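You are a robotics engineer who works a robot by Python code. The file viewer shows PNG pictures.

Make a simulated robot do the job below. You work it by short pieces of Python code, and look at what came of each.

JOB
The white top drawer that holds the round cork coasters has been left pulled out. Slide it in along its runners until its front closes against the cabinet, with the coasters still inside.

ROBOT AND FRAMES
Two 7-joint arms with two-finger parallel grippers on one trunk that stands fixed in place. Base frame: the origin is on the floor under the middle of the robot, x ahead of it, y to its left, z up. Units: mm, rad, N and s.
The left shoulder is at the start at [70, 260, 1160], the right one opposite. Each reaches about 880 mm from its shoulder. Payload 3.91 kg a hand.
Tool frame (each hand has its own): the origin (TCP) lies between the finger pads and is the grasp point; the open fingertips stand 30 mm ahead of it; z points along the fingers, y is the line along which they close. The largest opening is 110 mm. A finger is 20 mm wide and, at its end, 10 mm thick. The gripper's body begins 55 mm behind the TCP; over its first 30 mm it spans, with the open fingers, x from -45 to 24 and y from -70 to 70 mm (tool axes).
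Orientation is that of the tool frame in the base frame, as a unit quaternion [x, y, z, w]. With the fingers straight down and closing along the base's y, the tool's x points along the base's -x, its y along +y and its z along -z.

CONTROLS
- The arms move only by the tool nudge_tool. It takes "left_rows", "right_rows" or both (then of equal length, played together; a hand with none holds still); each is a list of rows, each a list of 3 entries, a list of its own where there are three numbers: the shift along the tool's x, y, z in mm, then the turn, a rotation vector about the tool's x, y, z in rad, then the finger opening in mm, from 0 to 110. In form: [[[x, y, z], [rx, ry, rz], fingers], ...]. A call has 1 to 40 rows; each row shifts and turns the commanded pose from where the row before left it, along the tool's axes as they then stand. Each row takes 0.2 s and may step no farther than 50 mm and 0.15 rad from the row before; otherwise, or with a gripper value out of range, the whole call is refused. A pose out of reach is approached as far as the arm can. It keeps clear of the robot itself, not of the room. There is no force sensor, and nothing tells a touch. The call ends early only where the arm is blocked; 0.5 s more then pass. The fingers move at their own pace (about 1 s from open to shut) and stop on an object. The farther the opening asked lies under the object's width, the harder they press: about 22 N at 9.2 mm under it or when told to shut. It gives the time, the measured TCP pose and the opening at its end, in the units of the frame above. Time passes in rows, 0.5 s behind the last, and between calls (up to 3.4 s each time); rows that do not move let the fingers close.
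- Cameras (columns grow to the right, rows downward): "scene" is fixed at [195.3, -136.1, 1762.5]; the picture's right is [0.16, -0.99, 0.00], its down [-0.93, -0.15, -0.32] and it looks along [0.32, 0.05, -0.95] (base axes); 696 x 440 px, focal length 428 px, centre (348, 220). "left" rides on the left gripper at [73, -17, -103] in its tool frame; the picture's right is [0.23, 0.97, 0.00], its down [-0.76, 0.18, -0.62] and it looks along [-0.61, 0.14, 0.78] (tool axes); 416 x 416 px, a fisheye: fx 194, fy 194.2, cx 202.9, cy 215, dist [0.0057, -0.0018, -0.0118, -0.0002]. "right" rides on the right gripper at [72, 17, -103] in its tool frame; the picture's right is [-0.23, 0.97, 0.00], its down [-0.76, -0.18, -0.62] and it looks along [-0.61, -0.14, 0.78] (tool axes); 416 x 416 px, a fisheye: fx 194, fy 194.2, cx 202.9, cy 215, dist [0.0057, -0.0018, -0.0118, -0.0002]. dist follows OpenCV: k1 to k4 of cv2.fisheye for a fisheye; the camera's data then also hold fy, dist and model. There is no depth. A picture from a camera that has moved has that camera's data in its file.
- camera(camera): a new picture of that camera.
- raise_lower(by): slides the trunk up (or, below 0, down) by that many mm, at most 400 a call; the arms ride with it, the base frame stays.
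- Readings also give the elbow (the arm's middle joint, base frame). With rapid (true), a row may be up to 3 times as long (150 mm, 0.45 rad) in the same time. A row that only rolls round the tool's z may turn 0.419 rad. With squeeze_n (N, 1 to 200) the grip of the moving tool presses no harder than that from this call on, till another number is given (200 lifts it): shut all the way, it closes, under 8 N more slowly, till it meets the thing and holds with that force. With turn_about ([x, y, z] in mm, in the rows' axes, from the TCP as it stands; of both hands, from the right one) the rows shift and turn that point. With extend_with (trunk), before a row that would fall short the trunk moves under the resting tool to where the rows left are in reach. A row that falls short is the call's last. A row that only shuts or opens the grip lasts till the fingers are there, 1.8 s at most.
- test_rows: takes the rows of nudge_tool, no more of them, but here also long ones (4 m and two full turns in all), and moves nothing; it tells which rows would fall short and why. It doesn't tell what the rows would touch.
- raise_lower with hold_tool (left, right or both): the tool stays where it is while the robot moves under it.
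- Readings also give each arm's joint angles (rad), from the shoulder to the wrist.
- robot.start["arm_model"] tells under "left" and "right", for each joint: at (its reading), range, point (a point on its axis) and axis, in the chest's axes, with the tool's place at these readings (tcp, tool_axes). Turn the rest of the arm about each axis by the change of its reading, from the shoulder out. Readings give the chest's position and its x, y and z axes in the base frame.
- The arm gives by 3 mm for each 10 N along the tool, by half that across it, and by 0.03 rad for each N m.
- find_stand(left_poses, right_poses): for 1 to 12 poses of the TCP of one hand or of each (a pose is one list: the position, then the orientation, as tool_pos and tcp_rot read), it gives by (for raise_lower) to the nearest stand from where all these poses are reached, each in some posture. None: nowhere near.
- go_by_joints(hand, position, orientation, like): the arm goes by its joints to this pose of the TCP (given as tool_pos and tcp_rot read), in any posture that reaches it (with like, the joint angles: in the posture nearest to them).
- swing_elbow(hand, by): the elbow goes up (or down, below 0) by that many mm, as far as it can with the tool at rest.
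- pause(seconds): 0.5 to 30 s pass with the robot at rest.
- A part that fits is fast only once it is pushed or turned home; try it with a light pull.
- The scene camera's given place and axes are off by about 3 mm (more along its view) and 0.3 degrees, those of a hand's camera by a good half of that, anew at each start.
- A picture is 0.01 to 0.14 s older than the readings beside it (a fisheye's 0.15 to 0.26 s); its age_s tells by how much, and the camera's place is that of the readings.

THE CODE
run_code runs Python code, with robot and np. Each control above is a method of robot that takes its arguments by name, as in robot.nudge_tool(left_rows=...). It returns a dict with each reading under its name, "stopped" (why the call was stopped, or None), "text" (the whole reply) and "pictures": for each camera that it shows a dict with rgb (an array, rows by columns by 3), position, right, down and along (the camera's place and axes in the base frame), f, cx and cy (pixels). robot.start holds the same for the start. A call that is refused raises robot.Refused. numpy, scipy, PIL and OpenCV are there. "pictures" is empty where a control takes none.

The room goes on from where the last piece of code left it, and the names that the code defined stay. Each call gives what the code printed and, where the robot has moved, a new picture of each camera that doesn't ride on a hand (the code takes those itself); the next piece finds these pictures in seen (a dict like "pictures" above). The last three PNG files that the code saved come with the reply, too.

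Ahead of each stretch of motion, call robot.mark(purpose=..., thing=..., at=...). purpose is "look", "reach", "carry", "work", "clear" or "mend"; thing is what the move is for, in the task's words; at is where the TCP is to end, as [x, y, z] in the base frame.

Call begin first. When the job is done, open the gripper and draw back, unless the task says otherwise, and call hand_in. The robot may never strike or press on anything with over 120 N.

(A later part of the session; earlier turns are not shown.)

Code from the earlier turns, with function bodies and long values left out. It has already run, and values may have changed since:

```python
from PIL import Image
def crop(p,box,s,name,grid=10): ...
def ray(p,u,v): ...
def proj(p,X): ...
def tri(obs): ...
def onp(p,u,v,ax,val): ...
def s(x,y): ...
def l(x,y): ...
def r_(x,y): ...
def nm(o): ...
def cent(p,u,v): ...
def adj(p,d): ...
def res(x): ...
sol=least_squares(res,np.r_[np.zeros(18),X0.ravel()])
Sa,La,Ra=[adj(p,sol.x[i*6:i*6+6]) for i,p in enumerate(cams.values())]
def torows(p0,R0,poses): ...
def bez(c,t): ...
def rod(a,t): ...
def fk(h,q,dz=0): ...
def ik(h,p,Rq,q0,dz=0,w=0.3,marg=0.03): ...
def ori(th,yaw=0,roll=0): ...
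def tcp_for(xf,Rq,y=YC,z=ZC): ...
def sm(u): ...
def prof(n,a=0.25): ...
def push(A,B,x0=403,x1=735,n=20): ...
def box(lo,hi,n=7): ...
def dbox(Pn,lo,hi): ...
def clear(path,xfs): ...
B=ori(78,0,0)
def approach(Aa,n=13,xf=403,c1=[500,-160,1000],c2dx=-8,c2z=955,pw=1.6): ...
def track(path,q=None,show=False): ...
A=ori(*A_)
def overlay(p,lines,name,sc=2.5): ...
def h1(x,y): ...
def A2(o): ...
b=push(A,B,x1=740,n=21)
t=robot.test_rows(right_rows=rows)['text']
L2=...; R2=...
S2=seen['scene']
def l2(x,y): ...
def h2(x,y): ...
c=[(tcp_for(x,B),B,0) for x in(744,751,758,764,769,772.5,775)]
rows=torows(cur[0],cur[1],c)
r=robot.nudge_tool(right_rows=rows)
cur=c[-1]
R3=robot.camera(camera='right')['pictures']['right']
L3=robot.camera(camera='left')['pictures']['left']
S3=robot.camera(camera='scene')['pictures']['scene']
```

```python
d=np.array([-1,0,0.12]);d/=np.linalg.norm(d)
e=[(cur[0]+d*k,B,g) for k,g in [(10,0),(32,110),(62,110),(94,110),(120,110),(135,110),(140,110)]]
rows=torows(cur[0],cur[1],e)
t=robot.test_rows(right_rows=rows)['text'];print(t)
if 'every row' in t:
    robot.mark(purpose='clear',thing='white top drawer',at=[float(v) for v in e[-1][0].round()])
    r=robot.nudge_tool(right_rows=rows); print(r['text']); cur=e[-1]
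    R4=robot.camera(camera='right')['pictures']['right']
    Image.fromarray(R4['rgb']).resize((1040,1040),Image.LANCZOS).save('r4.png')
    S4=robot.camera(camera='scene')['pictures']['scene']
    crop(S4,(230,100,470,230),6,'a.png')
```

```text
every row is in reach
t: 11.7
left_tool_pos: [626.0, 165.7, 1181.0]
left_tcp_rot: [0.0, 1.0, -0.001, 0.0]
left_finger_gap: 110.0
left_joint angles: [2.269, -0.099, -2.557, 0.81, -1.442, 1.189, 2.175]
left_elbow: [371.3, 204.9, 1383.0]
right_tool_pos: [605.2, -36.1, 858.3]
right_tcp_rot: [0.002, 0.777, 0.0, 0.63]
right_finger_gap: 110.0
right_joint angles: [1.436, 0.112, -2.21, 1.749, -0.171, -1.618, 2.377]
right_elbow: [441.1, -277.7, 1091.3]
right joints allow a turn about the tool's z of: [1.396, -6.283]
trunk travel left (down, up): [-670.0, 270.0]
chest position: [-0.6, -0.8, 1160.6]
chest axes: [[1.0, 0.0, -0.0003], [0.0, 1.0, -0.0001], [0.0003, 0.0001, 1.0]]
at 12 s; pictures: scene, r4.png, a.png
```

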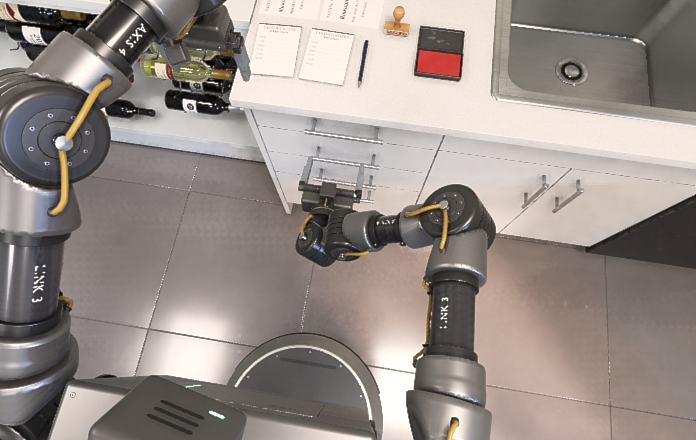

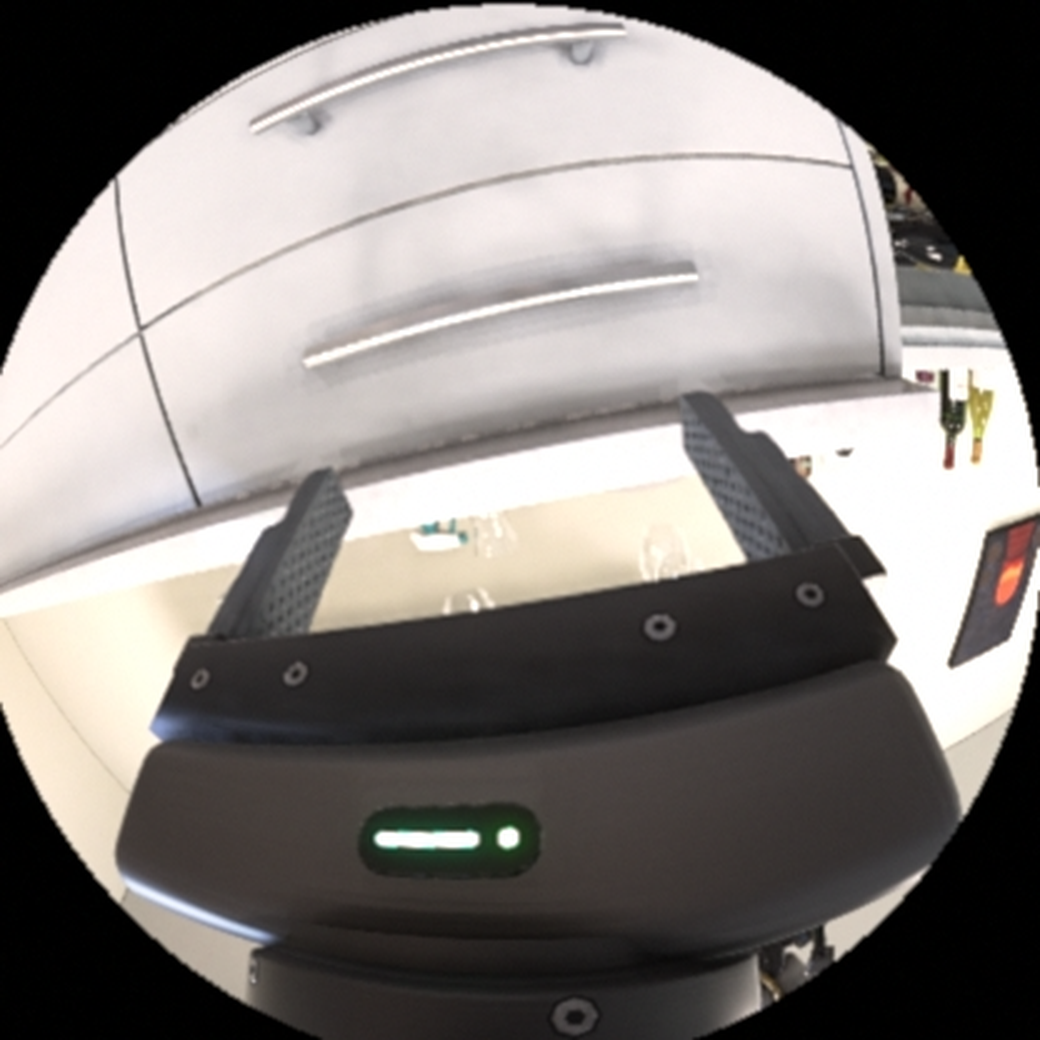

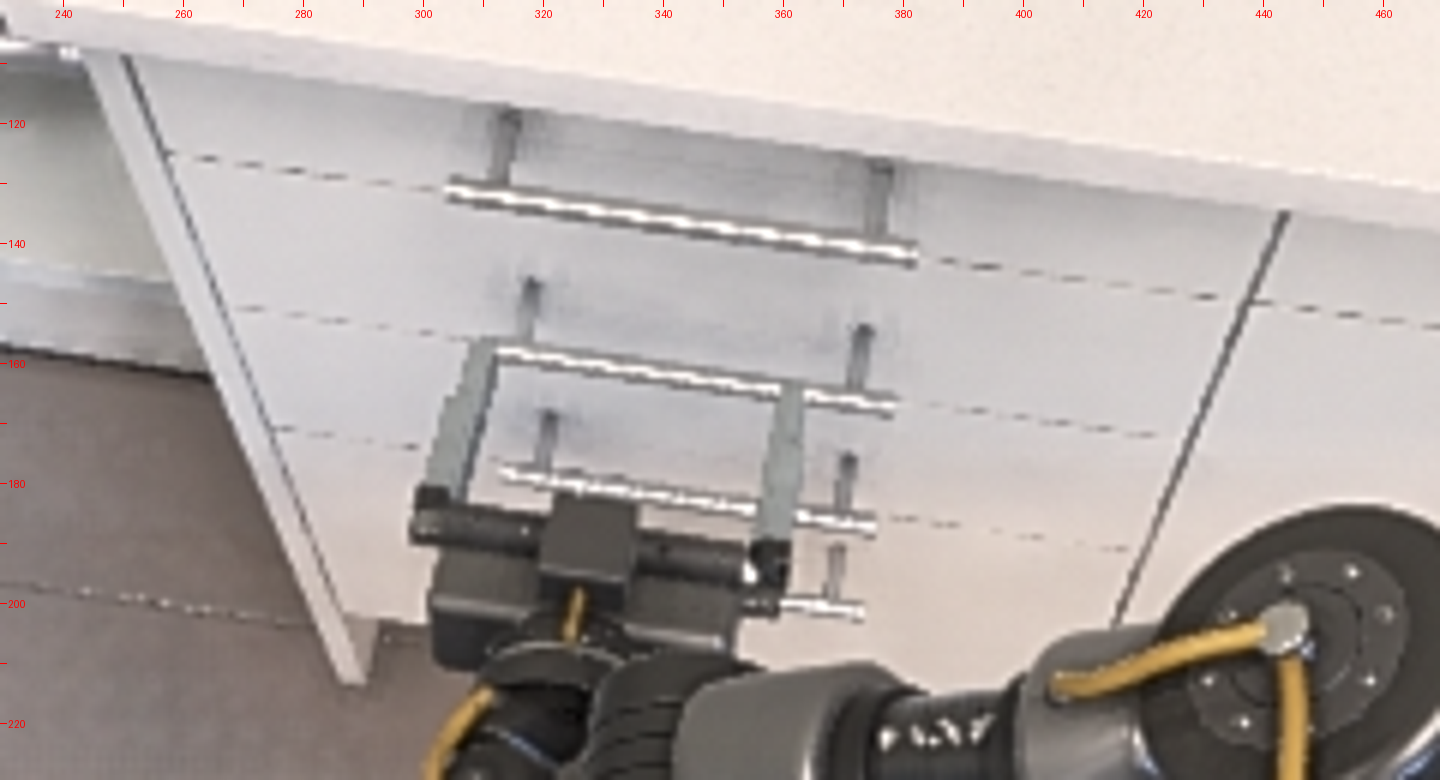

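Request:
hand_in()

```text
Handed in.
```

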